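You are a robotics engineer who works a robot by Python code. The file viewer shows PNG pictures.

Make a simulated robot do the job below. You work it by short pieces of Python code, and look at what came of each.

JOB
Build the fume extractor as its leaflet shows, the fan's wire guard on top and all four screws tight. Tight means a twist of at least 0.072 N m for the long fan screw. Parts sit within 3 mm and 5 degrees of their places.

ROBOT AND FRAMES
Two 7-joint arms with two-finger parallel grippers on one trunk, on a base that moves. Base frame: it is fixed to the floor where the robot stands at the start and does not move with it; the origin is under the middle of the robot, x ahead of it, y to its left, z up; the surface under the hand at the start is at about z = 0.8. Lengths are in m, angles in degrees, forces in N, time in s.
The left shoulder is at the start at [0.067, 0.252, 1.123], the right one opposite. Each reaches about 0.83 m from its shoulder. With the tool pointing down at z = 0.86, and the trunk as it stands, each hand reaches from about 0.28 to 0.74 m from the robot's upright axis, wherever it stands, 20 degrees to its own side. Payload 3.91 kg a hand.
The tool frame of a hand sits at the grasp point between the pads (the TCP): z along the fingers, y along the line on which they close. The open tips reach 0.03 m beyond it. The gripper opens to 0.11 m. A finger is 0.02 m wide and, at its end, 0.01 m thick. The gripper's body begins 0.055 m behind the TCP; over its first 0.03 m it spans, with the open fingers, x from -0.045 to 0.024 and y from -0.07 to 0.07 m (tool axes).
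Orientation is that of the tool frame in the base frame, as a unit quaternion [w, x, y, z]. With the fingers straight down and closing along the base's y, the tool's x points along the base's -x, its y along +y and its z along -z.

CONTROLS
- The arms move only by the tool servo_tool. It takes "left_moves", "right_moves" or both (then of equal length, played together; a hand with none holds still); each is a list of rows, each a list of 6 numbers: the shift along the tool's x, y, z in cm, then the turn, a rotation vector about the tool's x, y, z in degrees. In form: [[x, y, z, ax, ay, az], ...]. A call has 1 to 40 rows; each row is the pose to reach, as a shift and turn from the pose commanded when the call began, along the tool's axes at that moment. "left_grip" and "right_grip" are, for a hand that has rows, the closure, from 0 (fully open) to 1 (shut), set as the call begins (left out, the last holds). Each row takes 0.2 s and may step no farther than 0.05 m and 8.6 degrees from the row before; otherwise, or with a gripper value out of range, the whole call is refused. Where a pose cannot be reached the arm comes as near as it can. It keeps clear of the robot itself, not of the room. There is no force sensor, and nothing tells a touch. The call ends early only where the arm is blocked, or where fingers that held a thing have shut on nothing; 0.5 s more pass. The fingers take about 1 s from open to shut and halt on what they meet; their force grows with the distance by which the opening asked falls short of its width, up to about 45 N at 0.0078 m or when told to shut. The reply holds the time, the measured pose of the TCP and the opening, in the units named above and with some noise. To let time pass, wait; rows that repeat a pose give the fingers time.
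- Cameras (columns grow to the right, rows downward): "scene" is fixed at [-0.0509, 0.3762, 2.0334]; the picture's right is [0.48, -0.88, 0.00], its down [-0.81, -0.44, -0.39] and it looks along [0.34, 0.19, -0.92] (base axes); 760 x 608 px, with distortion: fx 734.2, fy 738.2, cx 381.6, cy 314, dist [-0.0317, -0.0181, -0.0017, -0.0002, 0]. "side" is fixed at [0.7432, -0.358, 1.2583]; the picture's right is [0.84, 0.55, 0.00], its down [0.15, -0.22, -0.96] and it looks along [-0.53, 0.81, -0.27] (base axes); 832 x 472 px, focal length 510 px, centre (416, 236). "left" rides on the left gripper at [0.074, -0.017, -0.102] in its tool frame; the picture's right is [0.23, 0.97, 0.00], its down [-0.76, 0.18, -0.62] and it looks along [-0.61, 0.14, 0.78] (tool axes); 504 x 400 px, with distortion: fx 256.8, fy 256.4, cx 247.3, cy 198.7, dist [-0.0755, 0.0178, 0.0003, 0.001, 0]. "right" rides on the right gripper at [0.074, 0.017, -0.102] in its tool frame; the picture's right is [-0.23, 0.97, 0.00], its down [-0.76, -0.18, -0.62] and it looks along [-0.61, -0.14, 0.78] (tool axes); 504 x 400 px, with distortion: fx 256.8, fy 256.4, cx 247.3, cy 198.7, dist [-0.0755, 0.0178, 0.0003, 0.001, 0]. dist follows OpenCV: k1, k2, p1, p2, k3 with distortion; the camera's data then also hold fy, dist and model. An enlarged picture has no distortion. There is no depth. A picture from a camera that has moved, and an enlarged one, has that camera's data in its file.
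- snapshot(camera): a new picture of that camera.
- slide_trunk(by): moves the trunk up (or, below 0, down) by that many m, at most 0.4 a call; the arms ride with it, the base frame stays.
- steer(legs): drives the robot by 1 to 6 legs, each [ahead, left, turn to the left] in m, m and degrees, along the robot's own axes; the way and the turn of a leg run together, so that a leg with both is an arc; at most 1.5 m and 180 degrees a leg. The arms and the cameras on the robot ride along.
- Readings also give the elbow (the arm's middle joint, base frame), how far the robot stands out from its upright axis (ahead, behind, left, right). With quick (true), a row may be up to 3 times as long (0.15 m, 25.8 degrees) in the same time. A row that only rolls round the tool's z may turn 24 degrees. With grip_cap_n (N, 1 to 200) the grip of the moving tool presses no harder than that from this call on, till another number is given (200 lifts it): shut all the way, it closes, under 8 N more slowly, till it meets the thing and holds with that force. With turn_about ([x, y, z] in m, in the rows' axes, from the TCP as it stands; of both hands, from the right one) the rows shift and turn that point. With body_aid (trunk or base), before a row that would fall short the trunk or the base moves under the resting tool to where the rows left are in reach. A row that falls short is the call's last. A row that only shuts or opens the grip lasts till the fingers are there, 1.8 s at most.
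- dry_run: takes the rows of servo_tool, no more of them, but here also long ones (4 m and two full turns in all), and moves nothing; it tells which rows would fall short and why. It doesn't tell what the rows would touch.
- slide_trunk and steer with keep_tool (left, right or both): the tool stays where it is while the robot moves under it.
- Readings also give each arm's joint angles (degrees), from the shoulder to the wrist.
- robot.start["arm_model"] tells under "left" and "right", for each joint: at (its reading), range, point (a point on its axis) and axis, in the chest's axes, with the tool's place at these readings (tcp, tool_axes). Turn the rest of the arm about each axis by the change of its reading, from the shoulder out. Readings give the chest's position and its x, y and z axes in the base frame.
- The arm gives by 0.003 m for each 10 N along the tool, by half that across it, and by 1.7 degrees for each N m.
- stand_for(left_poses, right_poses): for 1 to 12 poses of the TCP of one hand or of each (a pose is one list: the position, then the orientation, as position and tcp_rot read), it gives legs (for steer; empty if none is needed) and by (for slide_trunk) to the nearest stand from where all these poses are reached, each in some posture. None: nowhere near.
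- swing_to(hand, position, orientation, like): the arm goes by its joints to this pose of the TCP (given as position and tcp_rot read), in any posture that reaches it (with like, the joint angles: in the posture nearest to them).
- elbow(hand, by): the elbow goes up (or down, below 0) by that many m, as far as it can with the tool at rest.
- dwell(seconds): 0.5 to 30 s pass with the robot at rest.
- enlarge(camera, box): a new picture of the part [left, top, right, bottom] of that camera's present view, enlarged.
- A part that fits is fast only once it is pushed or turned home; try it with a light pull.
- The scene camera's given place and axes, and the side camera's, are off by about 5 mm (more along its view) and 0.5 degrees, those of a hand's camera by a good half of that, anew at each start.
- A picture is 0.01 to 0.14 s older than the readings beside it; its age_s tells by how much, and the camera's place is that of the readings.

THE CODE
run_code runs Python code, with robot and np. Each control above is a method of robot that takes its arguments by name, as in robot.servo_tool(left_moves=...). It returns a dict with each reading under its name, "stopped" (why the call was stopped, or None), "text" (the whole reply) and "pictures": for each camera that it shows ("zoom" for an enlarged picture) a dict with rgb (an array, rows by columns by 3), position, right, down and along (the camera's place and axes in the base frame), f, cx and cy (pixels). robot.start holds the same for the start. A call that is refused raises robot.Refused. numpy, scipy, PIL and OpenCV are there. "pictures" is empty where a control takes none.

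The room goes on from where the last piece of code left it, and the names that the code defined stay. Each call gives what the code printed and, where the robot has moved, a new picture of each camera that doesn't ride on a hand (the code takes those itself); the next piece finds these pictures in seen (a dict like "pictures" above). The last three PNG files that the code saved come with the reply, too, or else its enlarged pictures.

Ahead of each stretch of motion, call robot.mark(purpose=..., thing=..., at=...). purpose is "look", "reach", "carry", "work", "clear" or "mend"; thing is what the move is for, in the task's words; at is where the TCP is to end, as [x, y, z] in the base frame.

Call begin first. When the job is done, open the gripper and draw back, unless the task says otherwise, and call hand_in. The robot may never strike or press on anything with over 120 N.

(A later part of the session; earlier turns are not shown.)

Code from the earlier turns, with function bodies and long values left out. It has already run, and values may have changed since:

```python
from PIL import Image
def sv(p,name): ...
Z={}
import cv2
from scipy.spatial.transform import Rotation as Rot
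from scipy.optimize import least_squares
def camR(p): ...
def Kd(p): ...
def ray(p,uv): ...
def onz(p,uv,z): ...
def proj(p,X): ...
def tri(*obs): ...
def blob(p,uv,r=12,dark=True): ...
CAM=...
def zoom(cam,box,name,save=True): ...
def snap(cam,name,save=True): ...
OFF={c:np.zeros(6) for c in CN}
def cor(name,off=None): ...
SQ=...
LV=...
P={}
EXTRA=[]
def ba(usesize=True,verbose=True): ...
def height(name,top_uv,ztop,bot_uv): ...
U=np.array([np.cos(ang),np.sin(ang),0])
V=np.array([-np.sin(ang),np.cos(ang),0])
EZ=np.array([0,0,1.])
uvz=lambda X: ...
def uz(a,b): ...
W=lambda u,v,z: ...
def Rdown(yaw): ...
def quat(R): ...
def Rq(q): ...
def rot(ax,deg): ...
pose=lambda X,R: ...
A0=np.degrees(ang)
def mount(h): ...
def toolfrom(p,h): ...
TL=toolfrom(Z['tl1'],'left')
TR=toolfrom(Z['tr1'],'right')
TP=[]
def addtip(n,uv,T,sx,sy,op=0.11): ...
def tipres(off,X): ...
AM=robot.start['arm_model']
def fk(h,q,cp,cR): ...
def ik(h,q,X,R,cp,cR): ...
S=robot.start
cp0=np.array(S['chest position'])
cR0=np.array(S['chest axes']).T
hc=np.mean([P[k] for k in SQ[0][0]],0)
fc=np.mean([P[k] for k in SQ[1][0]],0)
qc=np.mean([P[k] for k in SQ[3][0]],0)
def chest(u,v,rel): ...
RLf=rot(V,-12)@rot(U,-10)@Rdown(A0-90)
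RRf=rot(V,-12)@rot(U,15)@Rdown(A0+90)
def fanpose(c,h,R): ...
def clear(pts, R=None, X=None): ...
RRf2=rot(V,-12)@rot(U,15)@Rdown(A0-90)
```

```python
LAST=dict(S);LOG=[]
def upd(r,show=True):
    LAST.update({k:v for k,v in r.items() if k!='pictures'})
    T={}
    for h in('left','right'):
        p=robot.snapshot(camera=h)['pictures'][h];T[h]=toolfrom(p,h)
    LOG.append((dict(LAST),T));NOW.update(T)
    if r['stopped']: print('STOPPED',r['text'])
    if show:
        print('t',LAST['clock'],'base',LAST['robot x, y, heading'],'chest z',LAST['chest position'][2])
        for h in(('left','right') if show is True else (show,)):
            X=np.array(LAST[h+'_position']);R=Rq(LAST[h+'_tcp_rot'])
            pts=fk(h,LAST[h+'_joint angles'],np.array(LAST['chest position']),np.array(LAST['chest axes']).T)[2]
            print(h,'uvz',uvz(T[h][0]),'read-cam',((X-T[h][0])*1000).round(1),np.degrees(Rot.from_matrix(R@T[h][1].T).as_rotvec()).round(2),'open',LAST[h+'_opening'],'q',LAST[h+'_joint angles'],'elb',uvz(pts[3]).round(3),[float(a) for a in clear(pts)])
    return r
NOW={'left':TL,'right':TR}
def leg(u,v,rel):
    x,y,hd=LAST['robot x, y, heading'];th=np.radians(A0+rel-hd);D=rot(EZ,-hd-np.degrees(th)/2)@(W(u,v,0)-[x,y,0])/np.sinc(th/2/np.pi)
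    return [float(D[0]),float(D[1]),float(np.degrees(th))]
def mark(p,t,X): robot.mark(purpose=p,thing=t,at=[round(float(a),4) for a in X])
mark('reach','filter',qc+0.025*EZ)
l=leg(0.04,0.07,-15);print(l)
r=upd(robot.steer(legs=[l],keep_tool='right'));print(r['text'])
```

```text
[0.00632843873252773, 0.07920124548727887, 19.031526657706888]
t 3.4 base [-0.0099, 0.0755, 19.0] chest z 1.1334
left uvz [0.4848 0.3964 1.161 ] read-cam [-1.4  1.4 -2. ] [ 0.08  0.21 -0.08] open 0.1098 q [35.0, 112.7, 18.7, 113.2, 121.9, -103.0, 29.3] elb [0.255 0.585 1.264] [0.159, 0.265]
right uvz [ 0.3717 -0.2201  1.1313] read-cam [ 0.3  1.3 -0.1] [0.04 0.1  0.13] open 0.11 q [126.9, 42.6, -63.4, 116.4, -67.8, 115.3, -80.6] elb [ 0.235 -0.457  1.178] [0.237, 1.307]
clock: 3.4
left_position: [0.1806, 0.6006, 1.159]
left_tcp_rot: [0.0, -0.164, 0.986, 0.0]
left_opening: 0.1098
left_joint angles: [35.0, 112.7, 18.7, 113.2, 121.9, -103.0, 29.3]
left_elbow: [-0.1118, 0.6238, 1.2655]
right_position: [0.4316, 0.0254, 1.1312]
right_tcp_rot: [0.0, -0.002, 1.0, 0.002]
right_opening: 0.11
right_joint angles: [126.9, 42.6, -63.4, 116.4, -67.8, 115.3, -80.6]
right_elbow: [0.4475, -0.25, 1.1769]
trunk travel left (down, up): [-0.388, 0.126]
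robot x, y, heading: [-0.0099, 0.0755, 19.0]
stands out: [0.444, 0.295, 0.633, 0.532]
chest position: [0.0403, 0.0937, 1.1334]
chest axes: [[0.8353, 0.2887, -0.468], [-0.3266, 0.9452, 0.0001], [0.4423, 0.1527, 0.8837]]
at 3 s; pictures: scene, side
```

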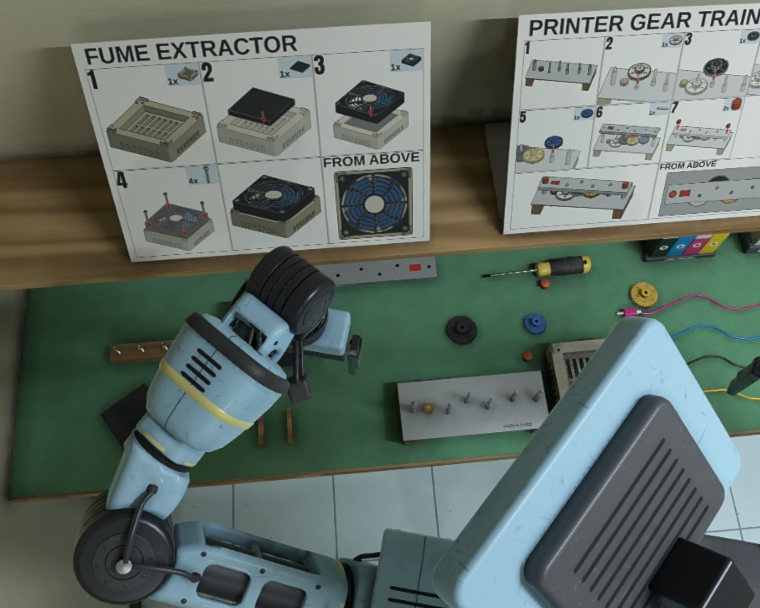

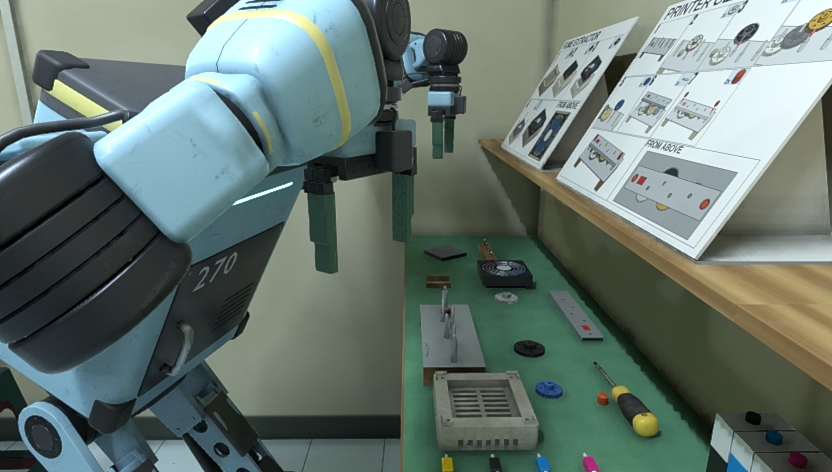

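```python
def zoomat(cam,X,half,name,save=True):
    p=snap(cam,'_t',False);uv=proj(cor('_t'),X).mean(0);H,Wd=p['rgb'].shape[:2];hh=half*H/Wd
    cx=np.clip(uv[0],half,Wd-half);cy=np.clip(uv[1],hh,H-hh)
    return zoom(cam,[cx-half,cy-hh,cx+half,cy+hh],name,save)
snap('left','l1');zoomat('left',fc,55,'f_l1');zoomat('left',[P['s1'],P['s4']],60,'s_l1')
CH=lambda:(np.array(LAST['chest position']),np.array(LAST['chest axes']).T)
Rf=Rdown(-22.0);Xpre=qc+0.065*EZ
q,n,pts=ik('left',[122,95,-105,70,90,-70,-70],Xpre,Rf,*CH());print(q,n,uvz(pts[3]));qpre=q
for s in np.linspace(0,1,7):
    x,r_,pp,_=fk('left',np.array(LAST['left_joint angles'])*(1-s)+q*s,*CH());print('   ',uvz(x),uvz(r_[:,2]),clear(pp))
```

```text
[ 122.0359   99.8791 -103.4028   72.6316   92.1309  -80.8874  -68.3928] 1.0053921816188485e-06 [0.2249 0.6235 1.1151]
    [0.4853 0.3972 1.1588] [ 0.0004 -0.0019 -1.    ] (np.float64(0.159), np.float64(0.265))
    [0.5109 0.463  1.1386] [ 0.049  -0.0672 -0.9965] (np.float64(0.133), np.float64(0.25))
    [0.5261 0.5302 1.1028] [ 0.0875 -0.1068 -0.9904] (np.float64(0.103), np.float64(0.238))
    [0.5321 0.5914 1.0526] [ 0.104  -0.1202 -0.9873] (np.float64(0.077), np.float64(0.23))
    [0.531  0.6423 0.9933] [ 0.0935 -0.108  -0.9898] (np.float64(0.07), np.float64(0.226))
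    [0.5248 0.6834 0.9322] [ 0.0568 -0.069  -0.996 ] (np.float64(0.069), np.float64(0.225))
    [0.5147 0.7188 0.8774] [ 0.0001  0.     -1.    ] (np.float64(0.075), np.float64(0.226))
at 3 s; pictures: l1.png, f_l1.png, s_l1.png
```

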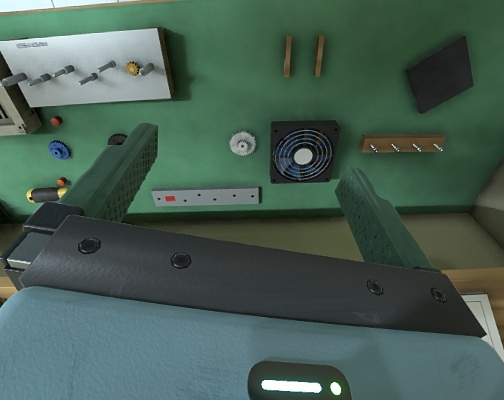

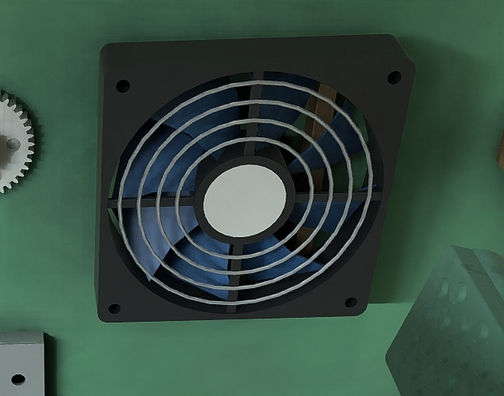

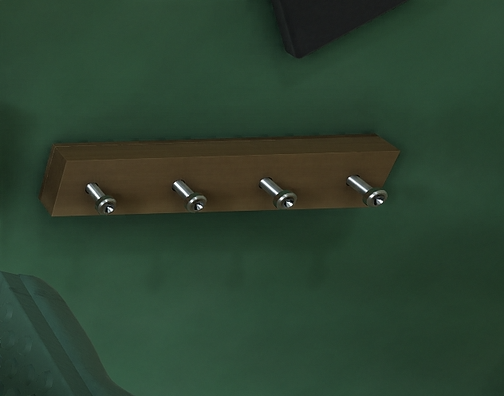

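```python
print(proj(cor('f_l1'),[P[k] for k in['fNR','fNL','fFL','fFR','fC','p1']]));print(proj(cor('s_l1'),[P[k] for k in['s4','s3','s2','s1','qF']]))
mark('reach','filter',qc+0.025*EZ)
r=upd(robot.swing_to(hand='left',position=Xpre.tolist(),orientation=quat(Rf),like=qpre.tolist()))
snap('left','l2');zoomat('side',qc+0.015*EZ,55,'q_sd')
T=NOW['left'];tips=lambda T,op:[T[0]+T[1]@[sx*.01,sy*op/2,.03] for sx in(1,-1) for sy in(1,-1)]
print(proj(cor('q_sd'),tips(T,0.11)));print(proj(cor('l2'),[P[k] for k in SQ[3][0]]))
```

```text
[[127.0565  85.0224]
 [398.9823  76.637 ]
 [354.7371 301.6288]
 [117.9902 307.8344]
 [248.9934 200.5373]
 [ 21.9887 378.5991]]
[[111.1196 207.0166]
 [200.503  204.0765]
 [290.4857 201.5316]
 [381.0863 198.6691]
 [301.6843  57.7334]]
t 7.7 base [-0.0099, 0.0755, 19.0] chest z 1.1326
left uvz [0.516  0.7178 0.8793] read-cam [-3.4 -0.4 -0.6] [ 0.15 -0.09  0.03] open 0.1098 q [115.6, 99.6, -98.3, 72.7, 93.5, -80.0, -68.2] elb [0.226 0.624 1.12 ] [0.074, 0.226]
right uvz [ 0.3719 -0.2197  1.1311] read-cam [ 0.3  1.3 -0.1] [-0.05  0.08  0.11] open 0.11 q [127.0, 42.6, -63.3, 116.4, -67.7, 115.4, -80.6] elb [ 0.236 -0.456  1.178] [0.237, 1.306]
[[515.1295 155.9375]
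 [292.1878 198.7928]
 [547.2685 167.1984]
 [323.2312 210.9911]]
[[292.8523 194.4327]
 [182.0459 173.2067]
 [195.5014  44.3182]
 [340.9774  82.5312]]
at 8 s; pictures: scene, side, l2.png, q_sd.png
```

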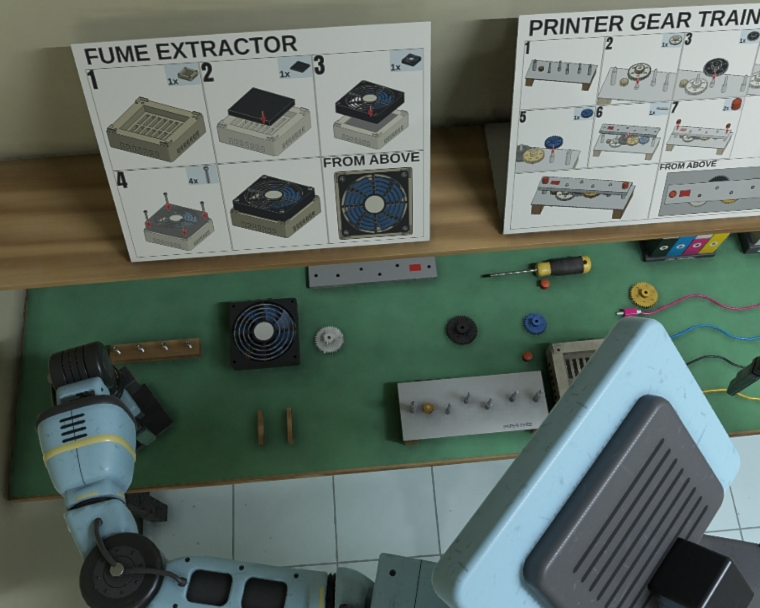

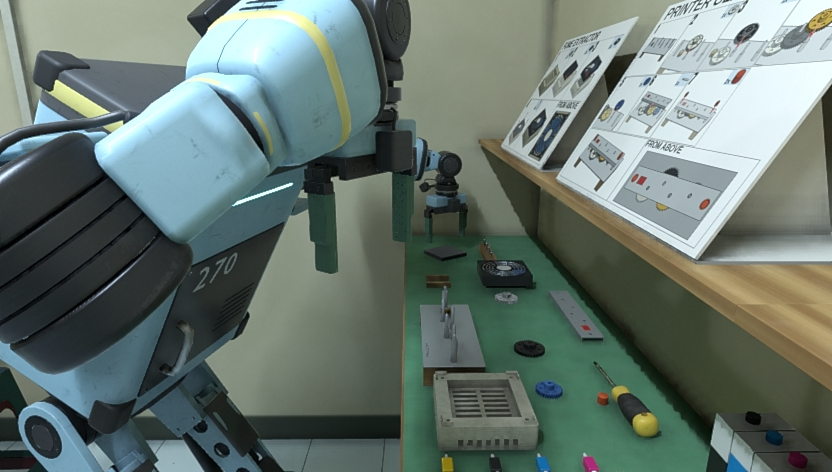

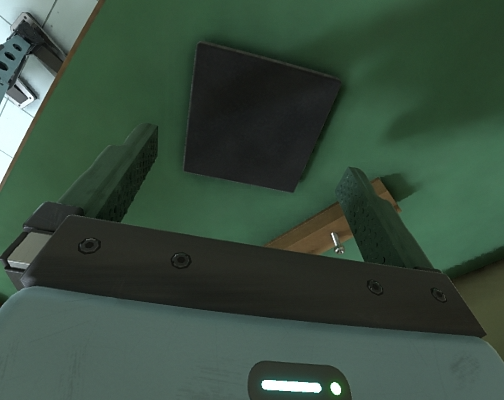

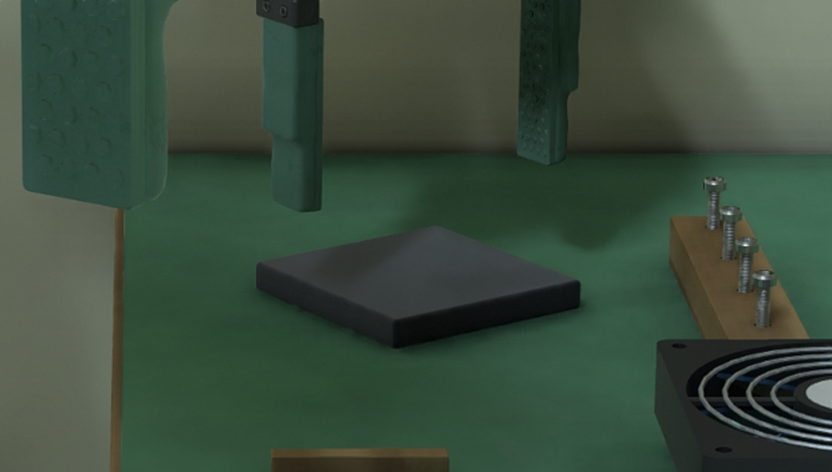

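```python
zoom('left',[160,30,370,197],'q_l')
def big(name,k=2,gain=1.0,out=None,pts=None,box=None):
    im=Z[name]['rgb'].astype(float);im=(255*(im/255)**(1/gain)).astype(np.uint8)
    im=cv2.resize(im,None,fx=k,fy=k,interpolation=cv2.INTER_CUBIC)
    if pts is not None:
        for u,v in pts: cv2.drawMarker(im,(int(round(u*k-.5)),int(round(v*k-.5))),(255,0,0),cv2.MARKER_CROSS,9,1)
    Image.fromarray(im).save((out or name)+'.png')
big('q_l',2,1.6,pts=proj(cor('q_l'),[P[k] for k in SQ[3][0]]));print({k:Z['q_l'][k] for k in('f','cx','cy')},Z['q_l']['rgb'].shape)
```

```text
{'f': 579.6, 'cx': 210.0, 'cy': 399.3} (396, 504, 3)
at 8 s; pictures: q_l.png
```

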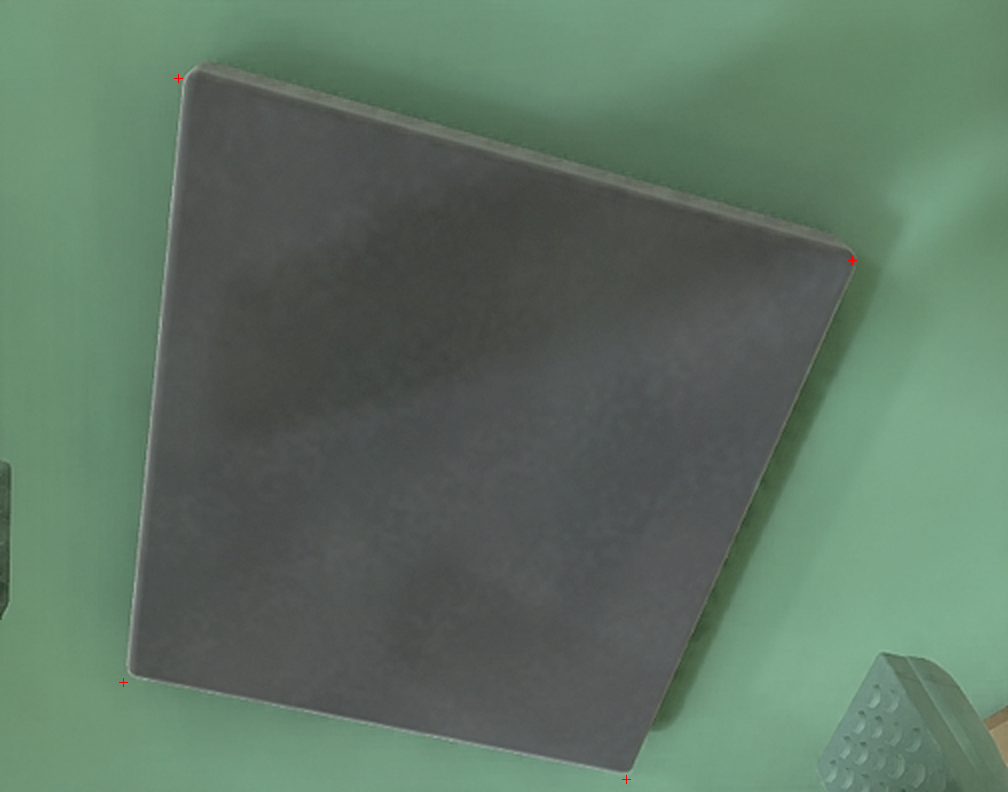

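```python
def camT(name,T=(np.zeros(3),np.eye(3))):
    h=CAM[name];t,M=mount(h);o=OFF[h];p=dict(Z[name]);p['position']=T[0]+T[1]@(t+M@o[:3])
    p['right'],p['down'],p['along']=(T[1]@M@Rot.from_rotvec(o[3:]).as_matrix()).T;return p
def pnp(name,pts,uvs,T0,srot=0.15,spos=0.004,spx=0.6,syaw=None):
    # tool pose in the frame of pts
    def mk(x): return T0[0]+x[:3],Rot.from_rotvec(x[3:]).as_matrix()@T0[1]
    sr=np.radians([srot,srot,syaw or srot])
    f=lambda x:np.r_[((proj(camT(name,mk(x)),pts)-np.array(uvs))/spx).ravel(),x[:3]/spos,x[3:]/sr]
    s=least_squares(f,np.zeros(6),x_scale=1e-3);print('pnp',name,'shift',(s.x[:3]*1000).round(2),np.degrees(s.x[3:]).round(2),'res px',(s.fun[:-6]*spx).round(1));return mk(s.x)
CMD={'left':(Xpre.copy(),Rf.copy()),'right':(np.array([0.4313,0.0262,1.1305]),Rdown(0))}
def sq(c,yaw,L): return [c+rot(EZ,yaw)@[a*L/2,b*L/2,0] for a,b in((1,1),(1,-1),(-1,-1),(-1,1))]
uv=np.array([(630,775),(126,675),(184,68),(860,254)])/2
for L_ in(0.090,0.091,0.092): T=pnp('q_l',sq(qc,-22,L_),uv,CMD['left'],syaw=1)
p=cor('q_sd');print(proj(p,[P[k] for k in SQ[3][0]]),proj(p,tips(CMD['left'],.11)),np.dot(qc-p['position'],p['along'])/p['f'])
```

```text
pnp q_l shift [ 2.7  -0.92  1.34] [-0.07 -0.03  0.24] res px [-0.4 -0.1 -0.1  0.4  0.3  0.1  0.1 -0.4]
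pnp q_l shift [ 1.9  -0.85  3.19] [-0.07 -0.02  0.24] res px [-0.4 -0.  -0.1  0.4  0.3  0.1  0.1 -0.4]
pnp q_l shift [ 1.1  -0.78  5.03] [-0.07 -0.02  0.24] res px [-0.4 -0.  -0.1  0.4  0.3  0.1  0.1 -0.4]
[[579.5858 281.6231]
 [395.3049 321.9572]
 [255.7447 263.8022]
 [436.3367 226.725 ]] [[511.7882 159.7059]
 [288.7194 202.8804]
 [543.8178 170.9657]
 [319.643  215.0795]] 0.00039193455217801526
at 8 s; pictures: none, as the robot has not moved
```

```python
from scipy.spatial.transform import Slerp
from scipy.ndimage import gaussian_filter1d
EST={'left':pnp('q_l',sq(qc,-22,0.090),uv,CMD['left'],syaw=1),'right':CMD['right']}
def dense(T0,wps,rad=0.02):
    Xs=np.array([T0[0]]+[w[0] for w in wps]);Rs=Rot.from_matrix([T0[1]]+[w[1] for w in wps])
    d=np.maximum(np.maximum(np.linalg.norm(np.diff(Xs,axis=0),axis=1),(Rs[1:]*Rs[:-1].inv()).magnitude()*0.33),1e-5);s=np.r_[0,np.cumsum(d)]
    sl=Slerp(s,Rs);lin=lambda t:np.array([np.interp(t,s,Xs[:,k]) for k in range(3)])
    def at(t):
        t=min(max(t,0),s[-1]);X=lin(t)
        for i in range(1,len(s)-1):
            r=min(rad,d[i-1]/2,d[i]/2)
            if abs(t-s[i])<r: a=(t-s[i]+r)/(2*r);X=(1-a)**2*lin(s[i]-r)+2*a*(1-a)*Xs[i]+a*a*lin(s[i]+r)
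        return X,sl(t).as_matrix()
    return at,s[-1]
def prof(n,ramp=3):
    w=np.array([min(1,(i+0.6)/ramp,(n-i-0.4)/ramp) for i in range(n)]);return np.cumsum(w)/w.sum()
def torow(T0,T): return [float(a) for a in np.r_[T0[1].T@(T[0]-T0[0])*100,np.degrees(Rot.from_matrix(T0[1].T@T[1]).as_rotvec())]]
def plan(step=0.04,rad=0.03,nmin=1,**w):
    D={h:dense(EST[h],w[h],rad) for h in w};Lm=max(d[1] for d in D.values());n=nmin
    while np.max(np.diff(np.r_[0,prof(n)]))*Lm>step:n+=1
    return {h:[D[h][0](a*D[h][1]) for a in prof(n)] for h in w}
def play(paths,dry=False,show=True,**kw):
    a={h+'_moves':[torow(EST[h],T) for T in paths[h]] for h in paths}
    if dry: r=robot.dry_run(**a);print('dry',len(list(a.values())[0]),r['text']);return r
    r=robot.servo_tool(**a,**kw)
    for h in paths: EST[h]=paths[h][-1]
    upd(r,show if (len(paths)==2 or not show) else list(paths)[0])
    extra=[k for k in r if k not in S]
    if extra: print('EXTRA',{k:r[k] for k in extra})
    if r['stopped']: raise RuntimeError('stopped')
    return r
Xg=qc+0.0255*EZ
play(plan(step=0.015,left=[(Xg,Rf)]),left_grip=0.07)
zoom('left',[135,15,395,221],'q_l2');zoomat('side',qc+0.015*EZ,55,'q_sd2')
big('q_l2',2,1.6,pts=proj(camT('q_l2',EST['left']),sq(qc,-22,.09)));print(proj(cor('q_sd2'),tips(EST['left'],LAST['left_opening'])))
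```

```text
pnp q_l shift [ 2.7  -0.92  1.34] [-0.07 -0.03  0.24] res px [-0.4 -0.1 -0.1  0.4  0.3  0.1  0.1 -0.4]
t 8.9 base [-0.0099, 0.0755, 19.0] chest z 1.1327
left uvz [0.5135 0.7207 0.8377] read-cam [-1.1  0.4 -0.2] [ 0.04 -0.05  0.08] open 0.102 q [112.1, 97.7, -103.4, 70.4, 97.4, -72.3, -70.1] elb [0.236 0.622 1.118] [0.093, 0.228]
EXTRA {"left joints allow a turn about the tool's z of": [100.0, -240.0]}
[[501.623  255.9373]
 [296.1802 299.261 ]
 [533.3696 268.1385]
 [326.9146 312.3971]]
at 9 s; pictures: scene, side, q_sd2.png, q_l2.png
```

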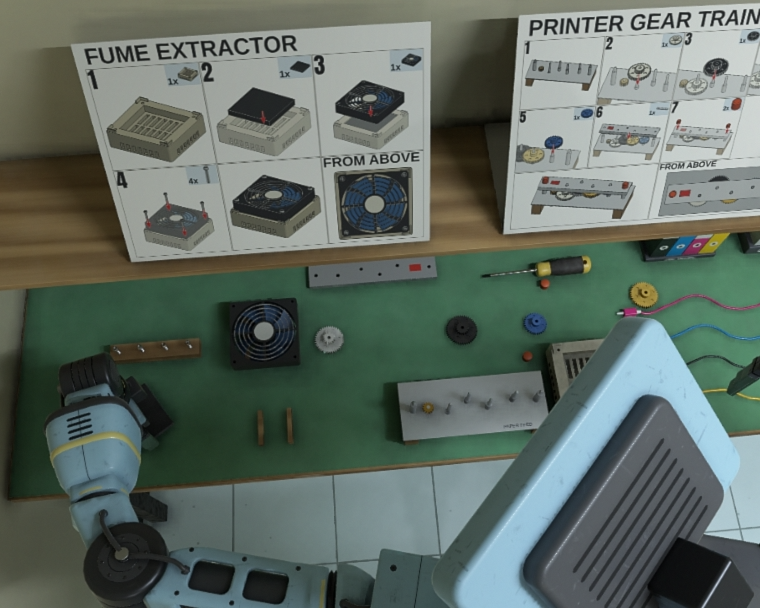

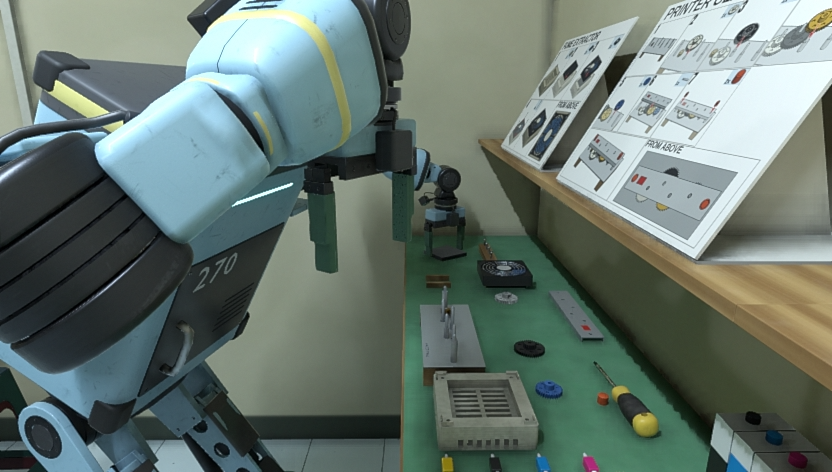

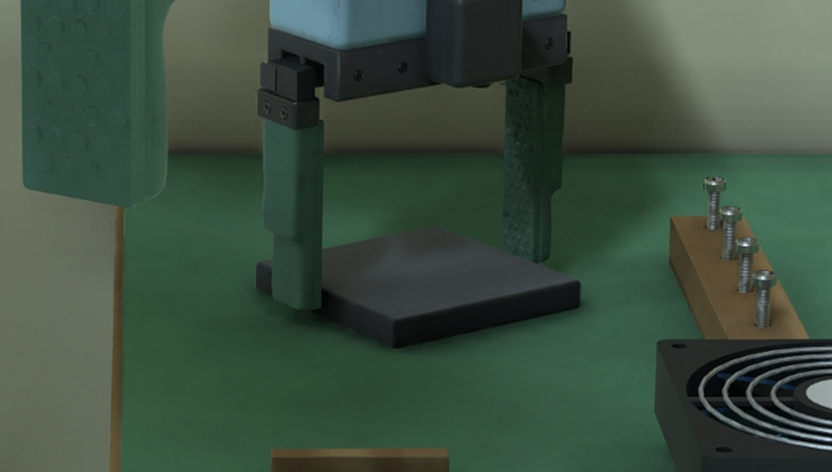

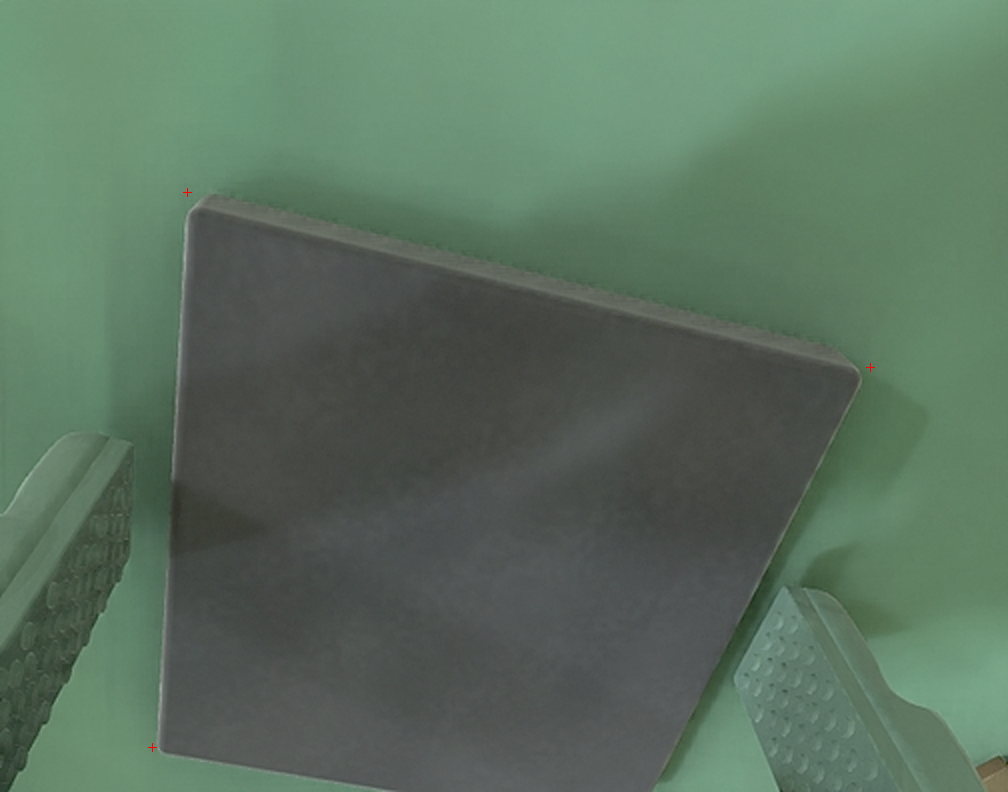

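```python
T=pnp('q_l2',sq(qc,-22,.09)[1:],np.array([(158,751),(190,204),(866,373)])/2,EST['left'],syaw=1)
X,R=EST['left']
play({'left':[(X-0.001*EZ,R)]*3},left_grip=1.0,grip_cap_n=15)
zoom('left',[125,50,385,256],'q_l3');zoomat('side',qc+0.015*EZ,55,'q_sd3')
big('q_l3',2,1.6,pts=proj(camT('q_l3',EST['left']),sq(qc,-22,.09)))
Rp=Rdown(34.55-90)
wp=[(EST['left'][0]+0.125*EZ-0.005*U,Rf),(hc+0.125*EZ-0.005*U,Rp),(hc+0.062*EZ,Rp)]
pa=plan(step=0.046,rad=0.05,left=wp);play(pa,dry=True)
```

```text
pnp q_l2 shift [-1.29  0.06  0.94] [-0.02 -0.   -0.28] res px [-0.4 -0.1  0.2  0.3  0.1 -0.2]
t 10.0 base [-0.0099, 0.0755, 19.0] chest z 1.1327
left uvz [0.513  0.7211 0.8376] read-cam [-1.4  1.  -1.7] [ 0.21 -0.01  0.1 ] open 0.0912 q [111.9, 97.7, -103.6, 70.3, 97.6, -72.0, -70.2] elb [0.236 0.622 1.118] [0.094, 0.228]
EXTRA {"left joints allow a turn about the tool's z of": [100.0, -240.0]}
dry 25 every row is in reach
at 10 s; pictures: scene, side, q_sd3.png, q_l3.png
```

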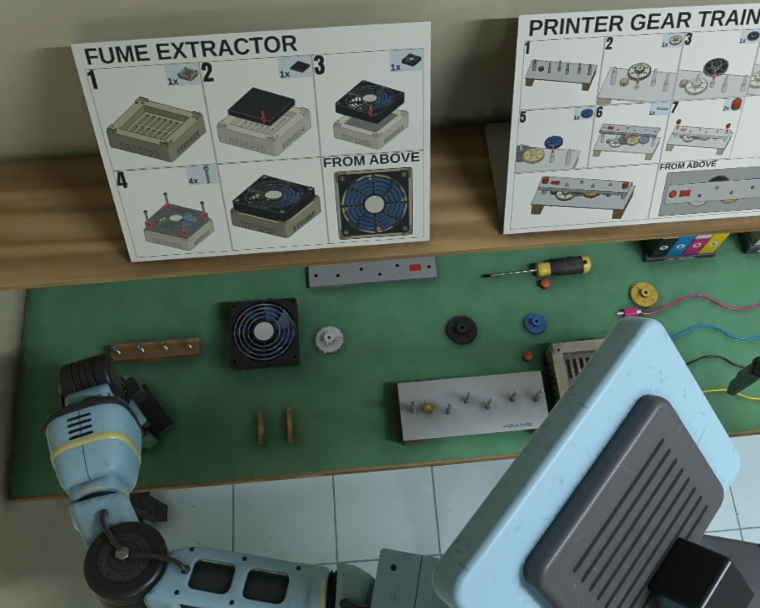

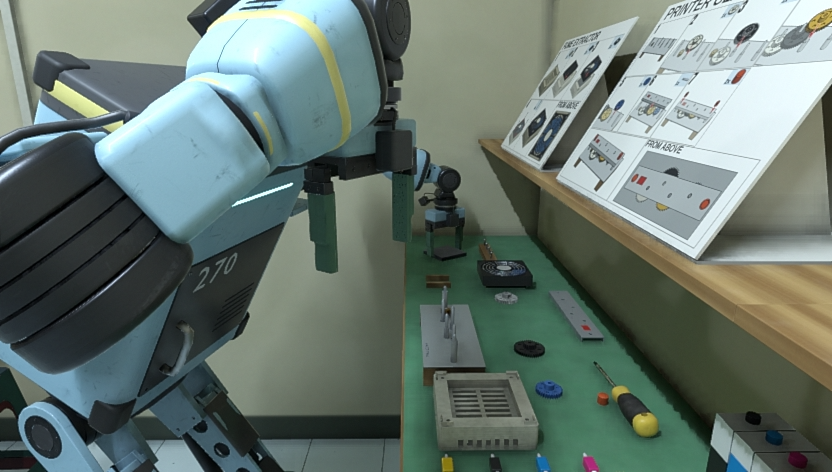

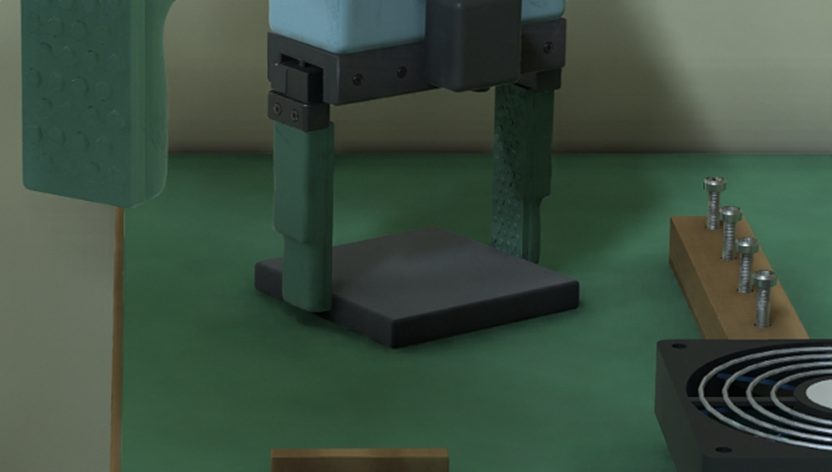

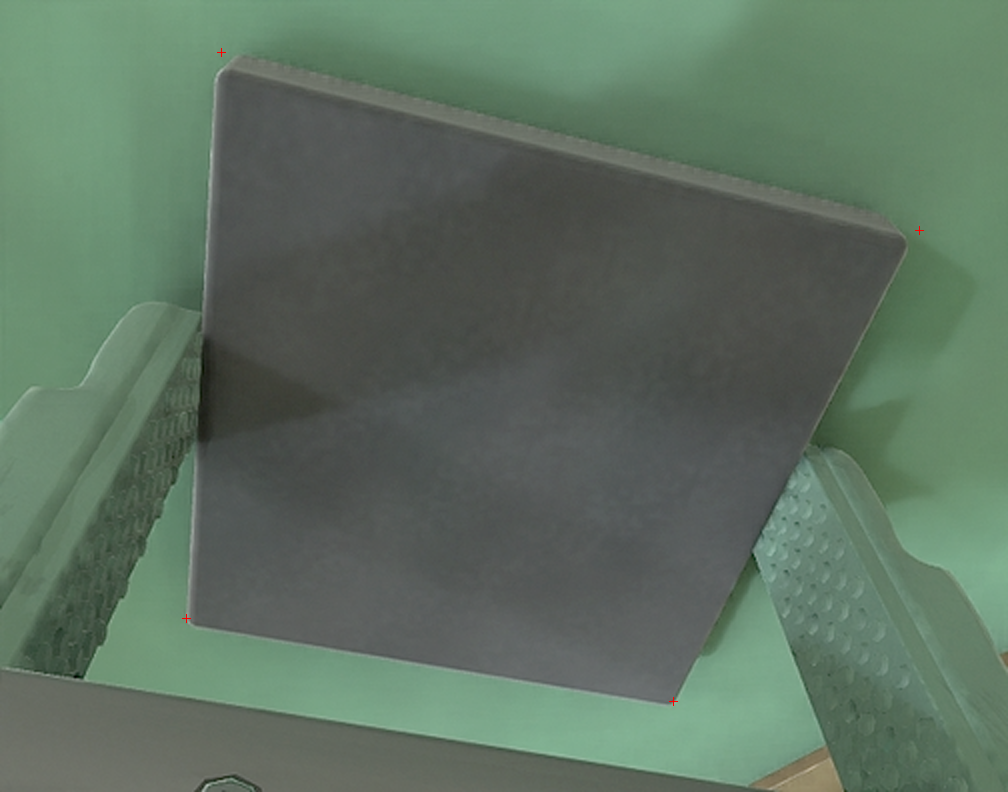

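```python
mark('carry','filter',hc+0.0305*EZ)
play(pa)
zoom('left',[105,0,415,246],'q_l4');zoomat('side',hc+0.01*EZ,75,'q_sd4')
big('q_l4',2,1.3,pts=proj(camT('q_l4',EST['left']),[P[k] for k in LV[0]]))
```

```text
t 15.4 base [-0.0099, 0.0756, 19.0] chest z 1.1297
left uvz [ 0.5132 -0.0692  0.9019] read-cam [-1.1  0.6 -2.1] [ 0.1  -0.24 -0.11] open 0.0913 q [115.6, 10.3, -92.1, 87.6, 87.7, -87.3, 2.7] elb [0.496 0.24  1.105] [0.061, 0.61]
EXTRA {"left joints allow a turn about the tool's z of": [170.0, -170.0]}
at 15 s; pictures: scene, side, q_sd4.png, q_l4.png
```

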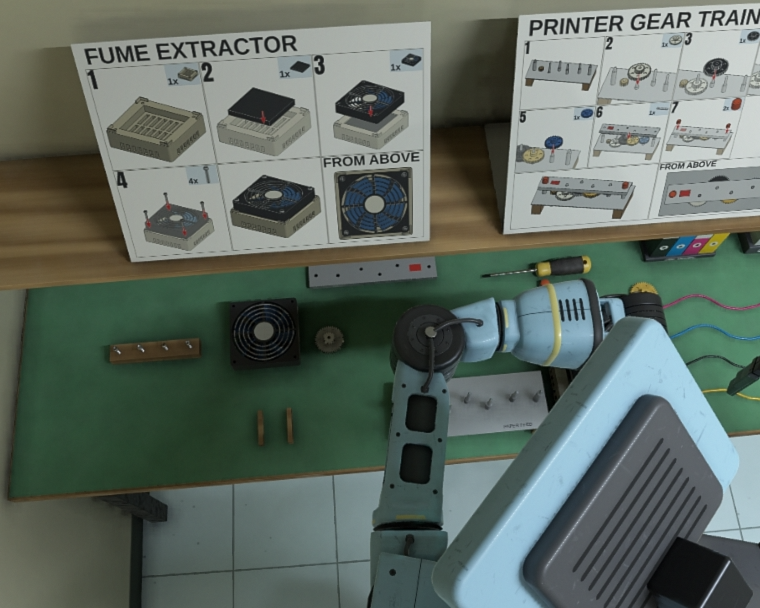

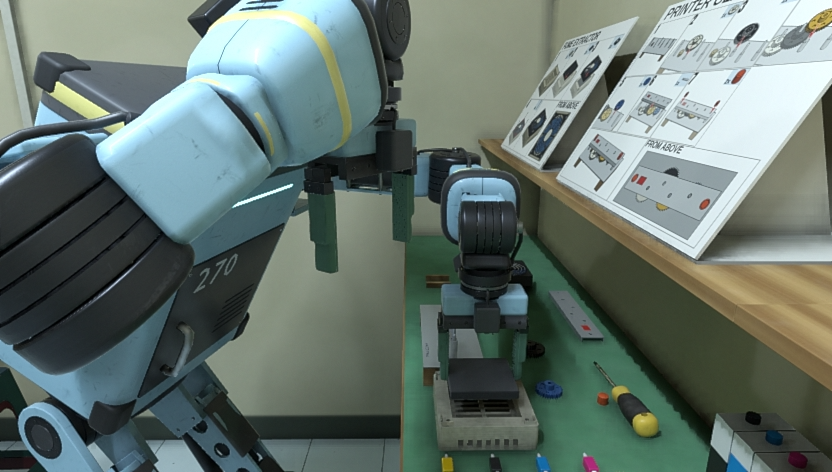

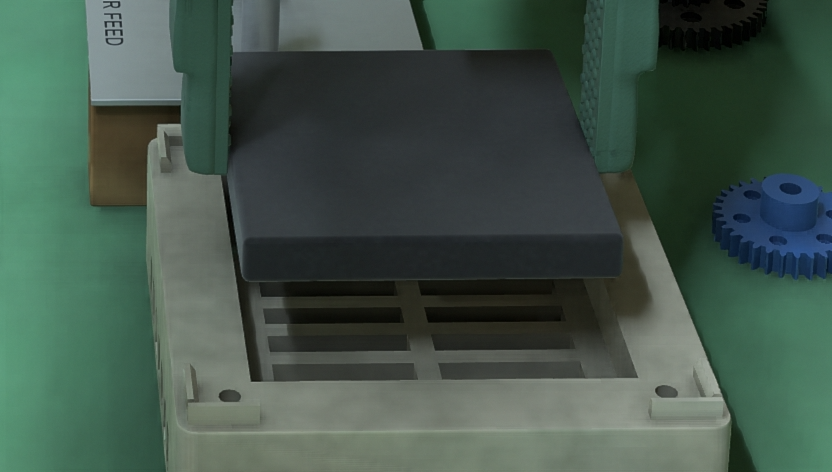

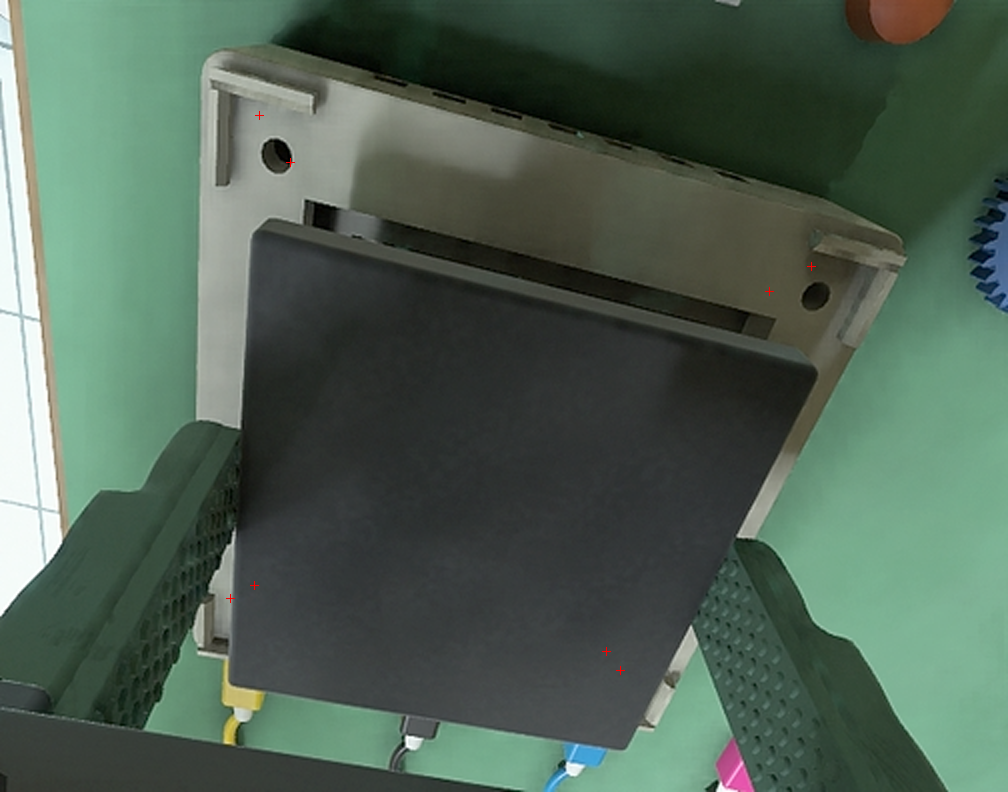

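```python
EST['left']=(EST['left'][0],Rot.from_rotvec(np.radians([0.07,0.03,-0.24])).as_matrix()@EST['left'][1])
T=pnp('q_l4',[P[k] for k in['hNL','hFL','kNL','kFL']],np.array([(277,156),(816,296.5),(305,200),(776,319)])/2,EST['left'],spos=0.01);print(uvz(T[0]))
for L_ in(0.090,0.091):
    Tq=pnp('q_l4',sq(hc+0.036*EZ,34.55,L_),np.array([(821,366),(625,751),(228,684),(253,229)])/2,EST['left'],srot=2,spos=0.02)
    ct=Tq[1].T@(hc+0.036*EZ-Tq[0]);print('filter in tool',ct,'world',uvz(T[0]+T[1]@ct),np.degrees(Rot.from_matrix(T[1]@Tq[1].T).as_rotvec()))
p=cor('q_sd4');print([uvz(onz(p,uv,z)) for z in(0.8745,0.876) for uv in[(242,235),(623,233),(549,49)]]);print(proj(p,[P['hNR'],P['hFR'],P['kNR'],P['kFR']]),proj(p,tips(T,0.0913)));print(uvz(hc))
```

```text
pnp q_l4 shift [-5.74  1.9  -0.61] [ 0.01 -0.01 -0.06] res px [-0.3 -0.2  0.2 -0.3  0.4  0.  -0.3  0.6]
[ 0.5138 -0.0669  0.9012]
pnp q_l4 shift [-0.64  1.35 -0.96] [-0.03  0.35 -0.25] res px [-0.3  0.5  0.4 -0.2  0.2  0.2 -0.1 -0.5]
filter in tool [-0.0016 -0.0001  0.025 ] world [ 0.5137 -0.0685  0.8762] [ 0.0376 -0.3586  0.1917]
pnp q_l4 shift [-1.28  1.9   0.44] [-0.03  0.35 -0.25] res px [-0.3  0.5  0.4 -0.2  0.2  0.2 -0.1 -0.5]
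filter in tool [-0.0024  0.0001  0.0264] world [ 0.514  -0.0693  0.8748] [ 0.0376 -0.3585  0.1917]
[array([ 0.4689, -0.1106,  0.8745]), array([ 0.561 , -0.11  ,  0.8745]), array([ 0.559 , -0.0208,  0.8745]), array([ 0.4687, -0.1129,  0.876 ]), array([ 0.5605, -0.1124,  0.876 ]), array([ 0.5585, -0.0235,  0.876 ])]
[[230.1685 396.14  ]
 [666.3282 391.6333]
 [251.5638 381.2748]
 [636.8338 377.4584]] [[574.3284 128.6146]
 [223.6216 130.72  ]
 [589.6155 170.1748]
 [229.4977 172.4174]]
[ 0.5175 -0.0717  0.8399]
at 15 s; pictures: none, as the robot has not moved
```

```python
EST['left']=(T[0],EST['left'][1])
Xp=T[0]+0.0034*U-0.0032*V;Xp[2]=0.8785
play(plan(step=0.01,left=[(Xp,rot(EZ,-0.1)@EST['left'][1])]))
zoom('left',[105,0,415,246],'q_l4');zoomat('side',hc+0.01*EZ,75,'q_sd4')
big('q_l4',2,1.3,pts=proj(camT('q_l4',EST['left']),[P[k] for k in LV[0]]))
```

```text
t 16.6 base [-0.0099, 0.0755, 19.0] chest z 1.1297
left uvz [ 0.5152 -0.0738  0.8773] read-cam [-0.3  1.4 -1.1] [ 0.07 -0.27 -0.05] open 0.0913 q [113.4, 9.4, -93.3, 85.8, 85.7, -85.6, 1.9] elb [0.494 0.235 1.091] [0.064, 0.615]
EXTRA {"left joints allow a turn about the tool's z of": [170.0, -170.0]}
at 17 s; pictures: scene, side, q_sd4.png, q_l4.png
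```

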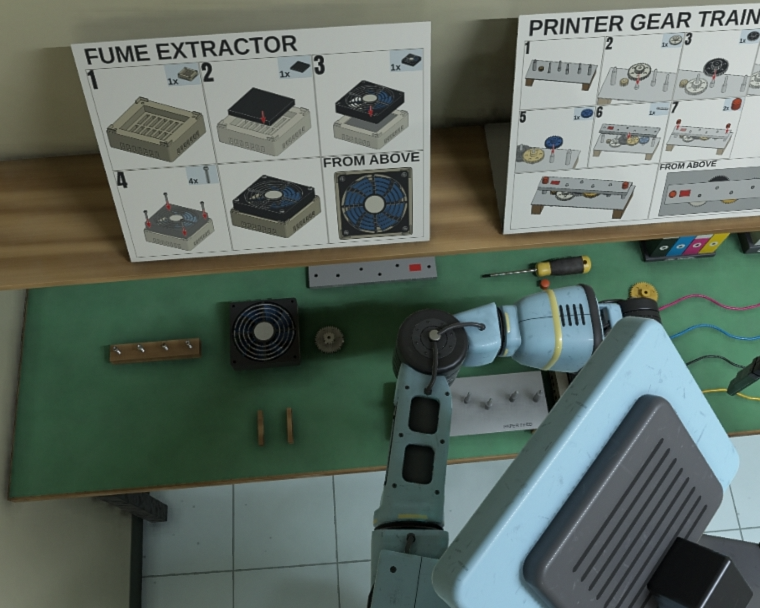

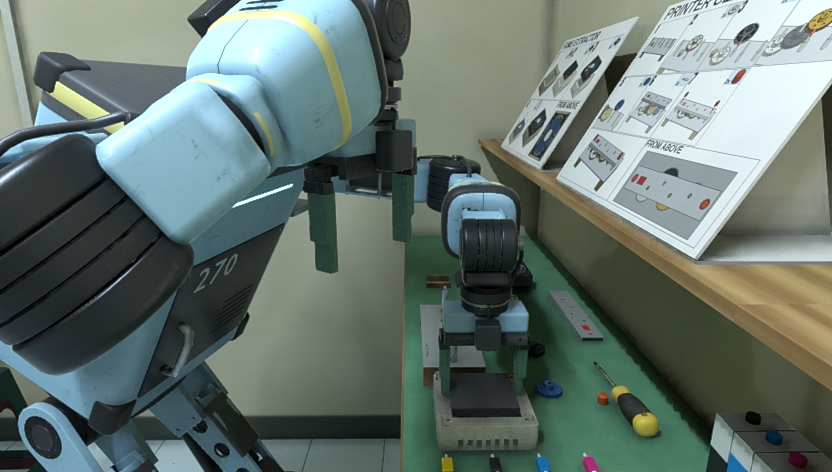

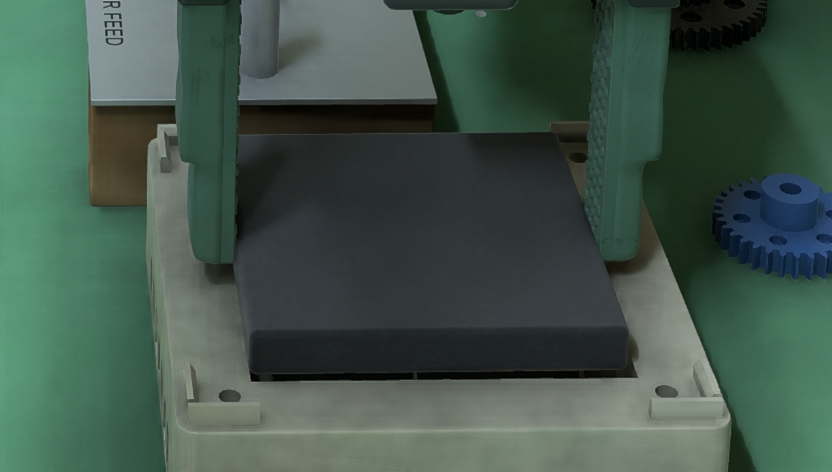

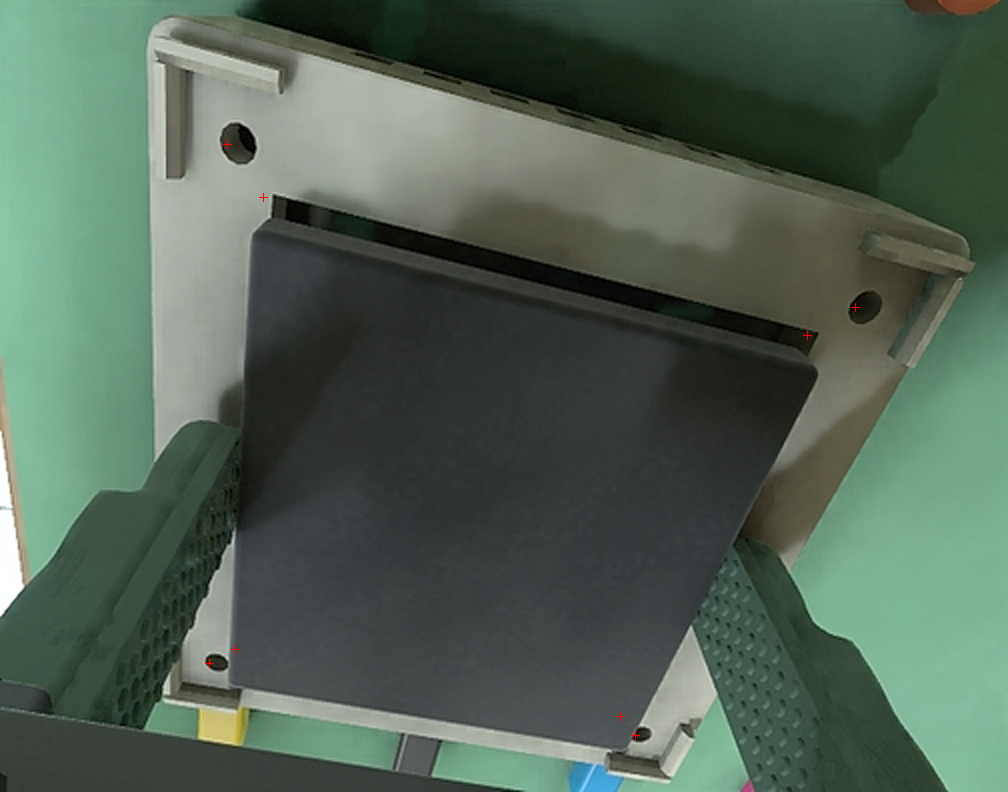

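```python
T=pnp('q_l4',[P[k] for k in['hNL','hFL','kNL','kFL','hNR','hFR']],np.array([(238,143.5),(865,307),(272,194),(818,333),(216.5,662),(641,734)])/2,EST['left'],spos=0.01);print(uvz(T[0]),uvz(T[0]+T[1]@[-0.002,0,0.0257]))
p=cor('q_sd4');print([uvz(onz(p,uv,z)) for z in(0.852,) for uv in[(250,329),(630,326),(556,132)]],[uvz(P[k]) for k in('kNR','kFR','kFL')])
```

```text
pnp q_l4 shift [-0.86 -1.27  0.11] [-0.08 -0.01  0.02] res px [-0.3 -0.5  0.1 -0.6  0.6  0.5 -0.5  0.3 -0.2  0.2  0.1  0.1]
[ 0.5158 -0.0707  0.8786] [ 0.5158 -0.0727  0.8529]
[array([ 0.4709, -0.1157,  0.852 ]), array([ 0.563 , -0.1148,  0.852 ]), array([ 0.5612, -0.0256,  0.852 ])] [array([ 0.4713, -0.1191,  0.8399]), array([ 0.5647, -0.118 ,  0.8399]), array([ 0.5637, -0.0246,  0.8399])]
at 17 s; pictures: none, as the robot has not moved
```

```python
EST['left']=(T[0],EST['left'][1]);X,R=EST['left'];X1=X+0.0018*U+0.0005*V
play({'left':[(X1-0.0005*EZ,R),(X1-0.002*EZ,R),(X1-0.0055*EZ,R),(X1-0.008*EZ,R)]})
zoom('left',[105,0,415,246],'q_l4');zoomat('side',hc+0.01*EZ,75,'q_sd4')
```

```text
t 17.9 base [-0.0099, 0.0756, 19.0] chest z 1.1297
left uvz [ 0.5186 -0.0719  0.8725] read-cam [-1.5 -0.6 -1.6] [-0.01 -0.07 -0.01] open 0.0916 q [112.7, 9.6, -93.4, 85.7, 84.9, -85.0, 1.6] elb [0.493 0.237 1.087] [0.066, 0.613]
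EXTRA {"left joints allow a turn about the tool's z of": [170.0, -170.0]}
at 18 s; pictures: scene, side, q_l4.png, q_sd4.png
```

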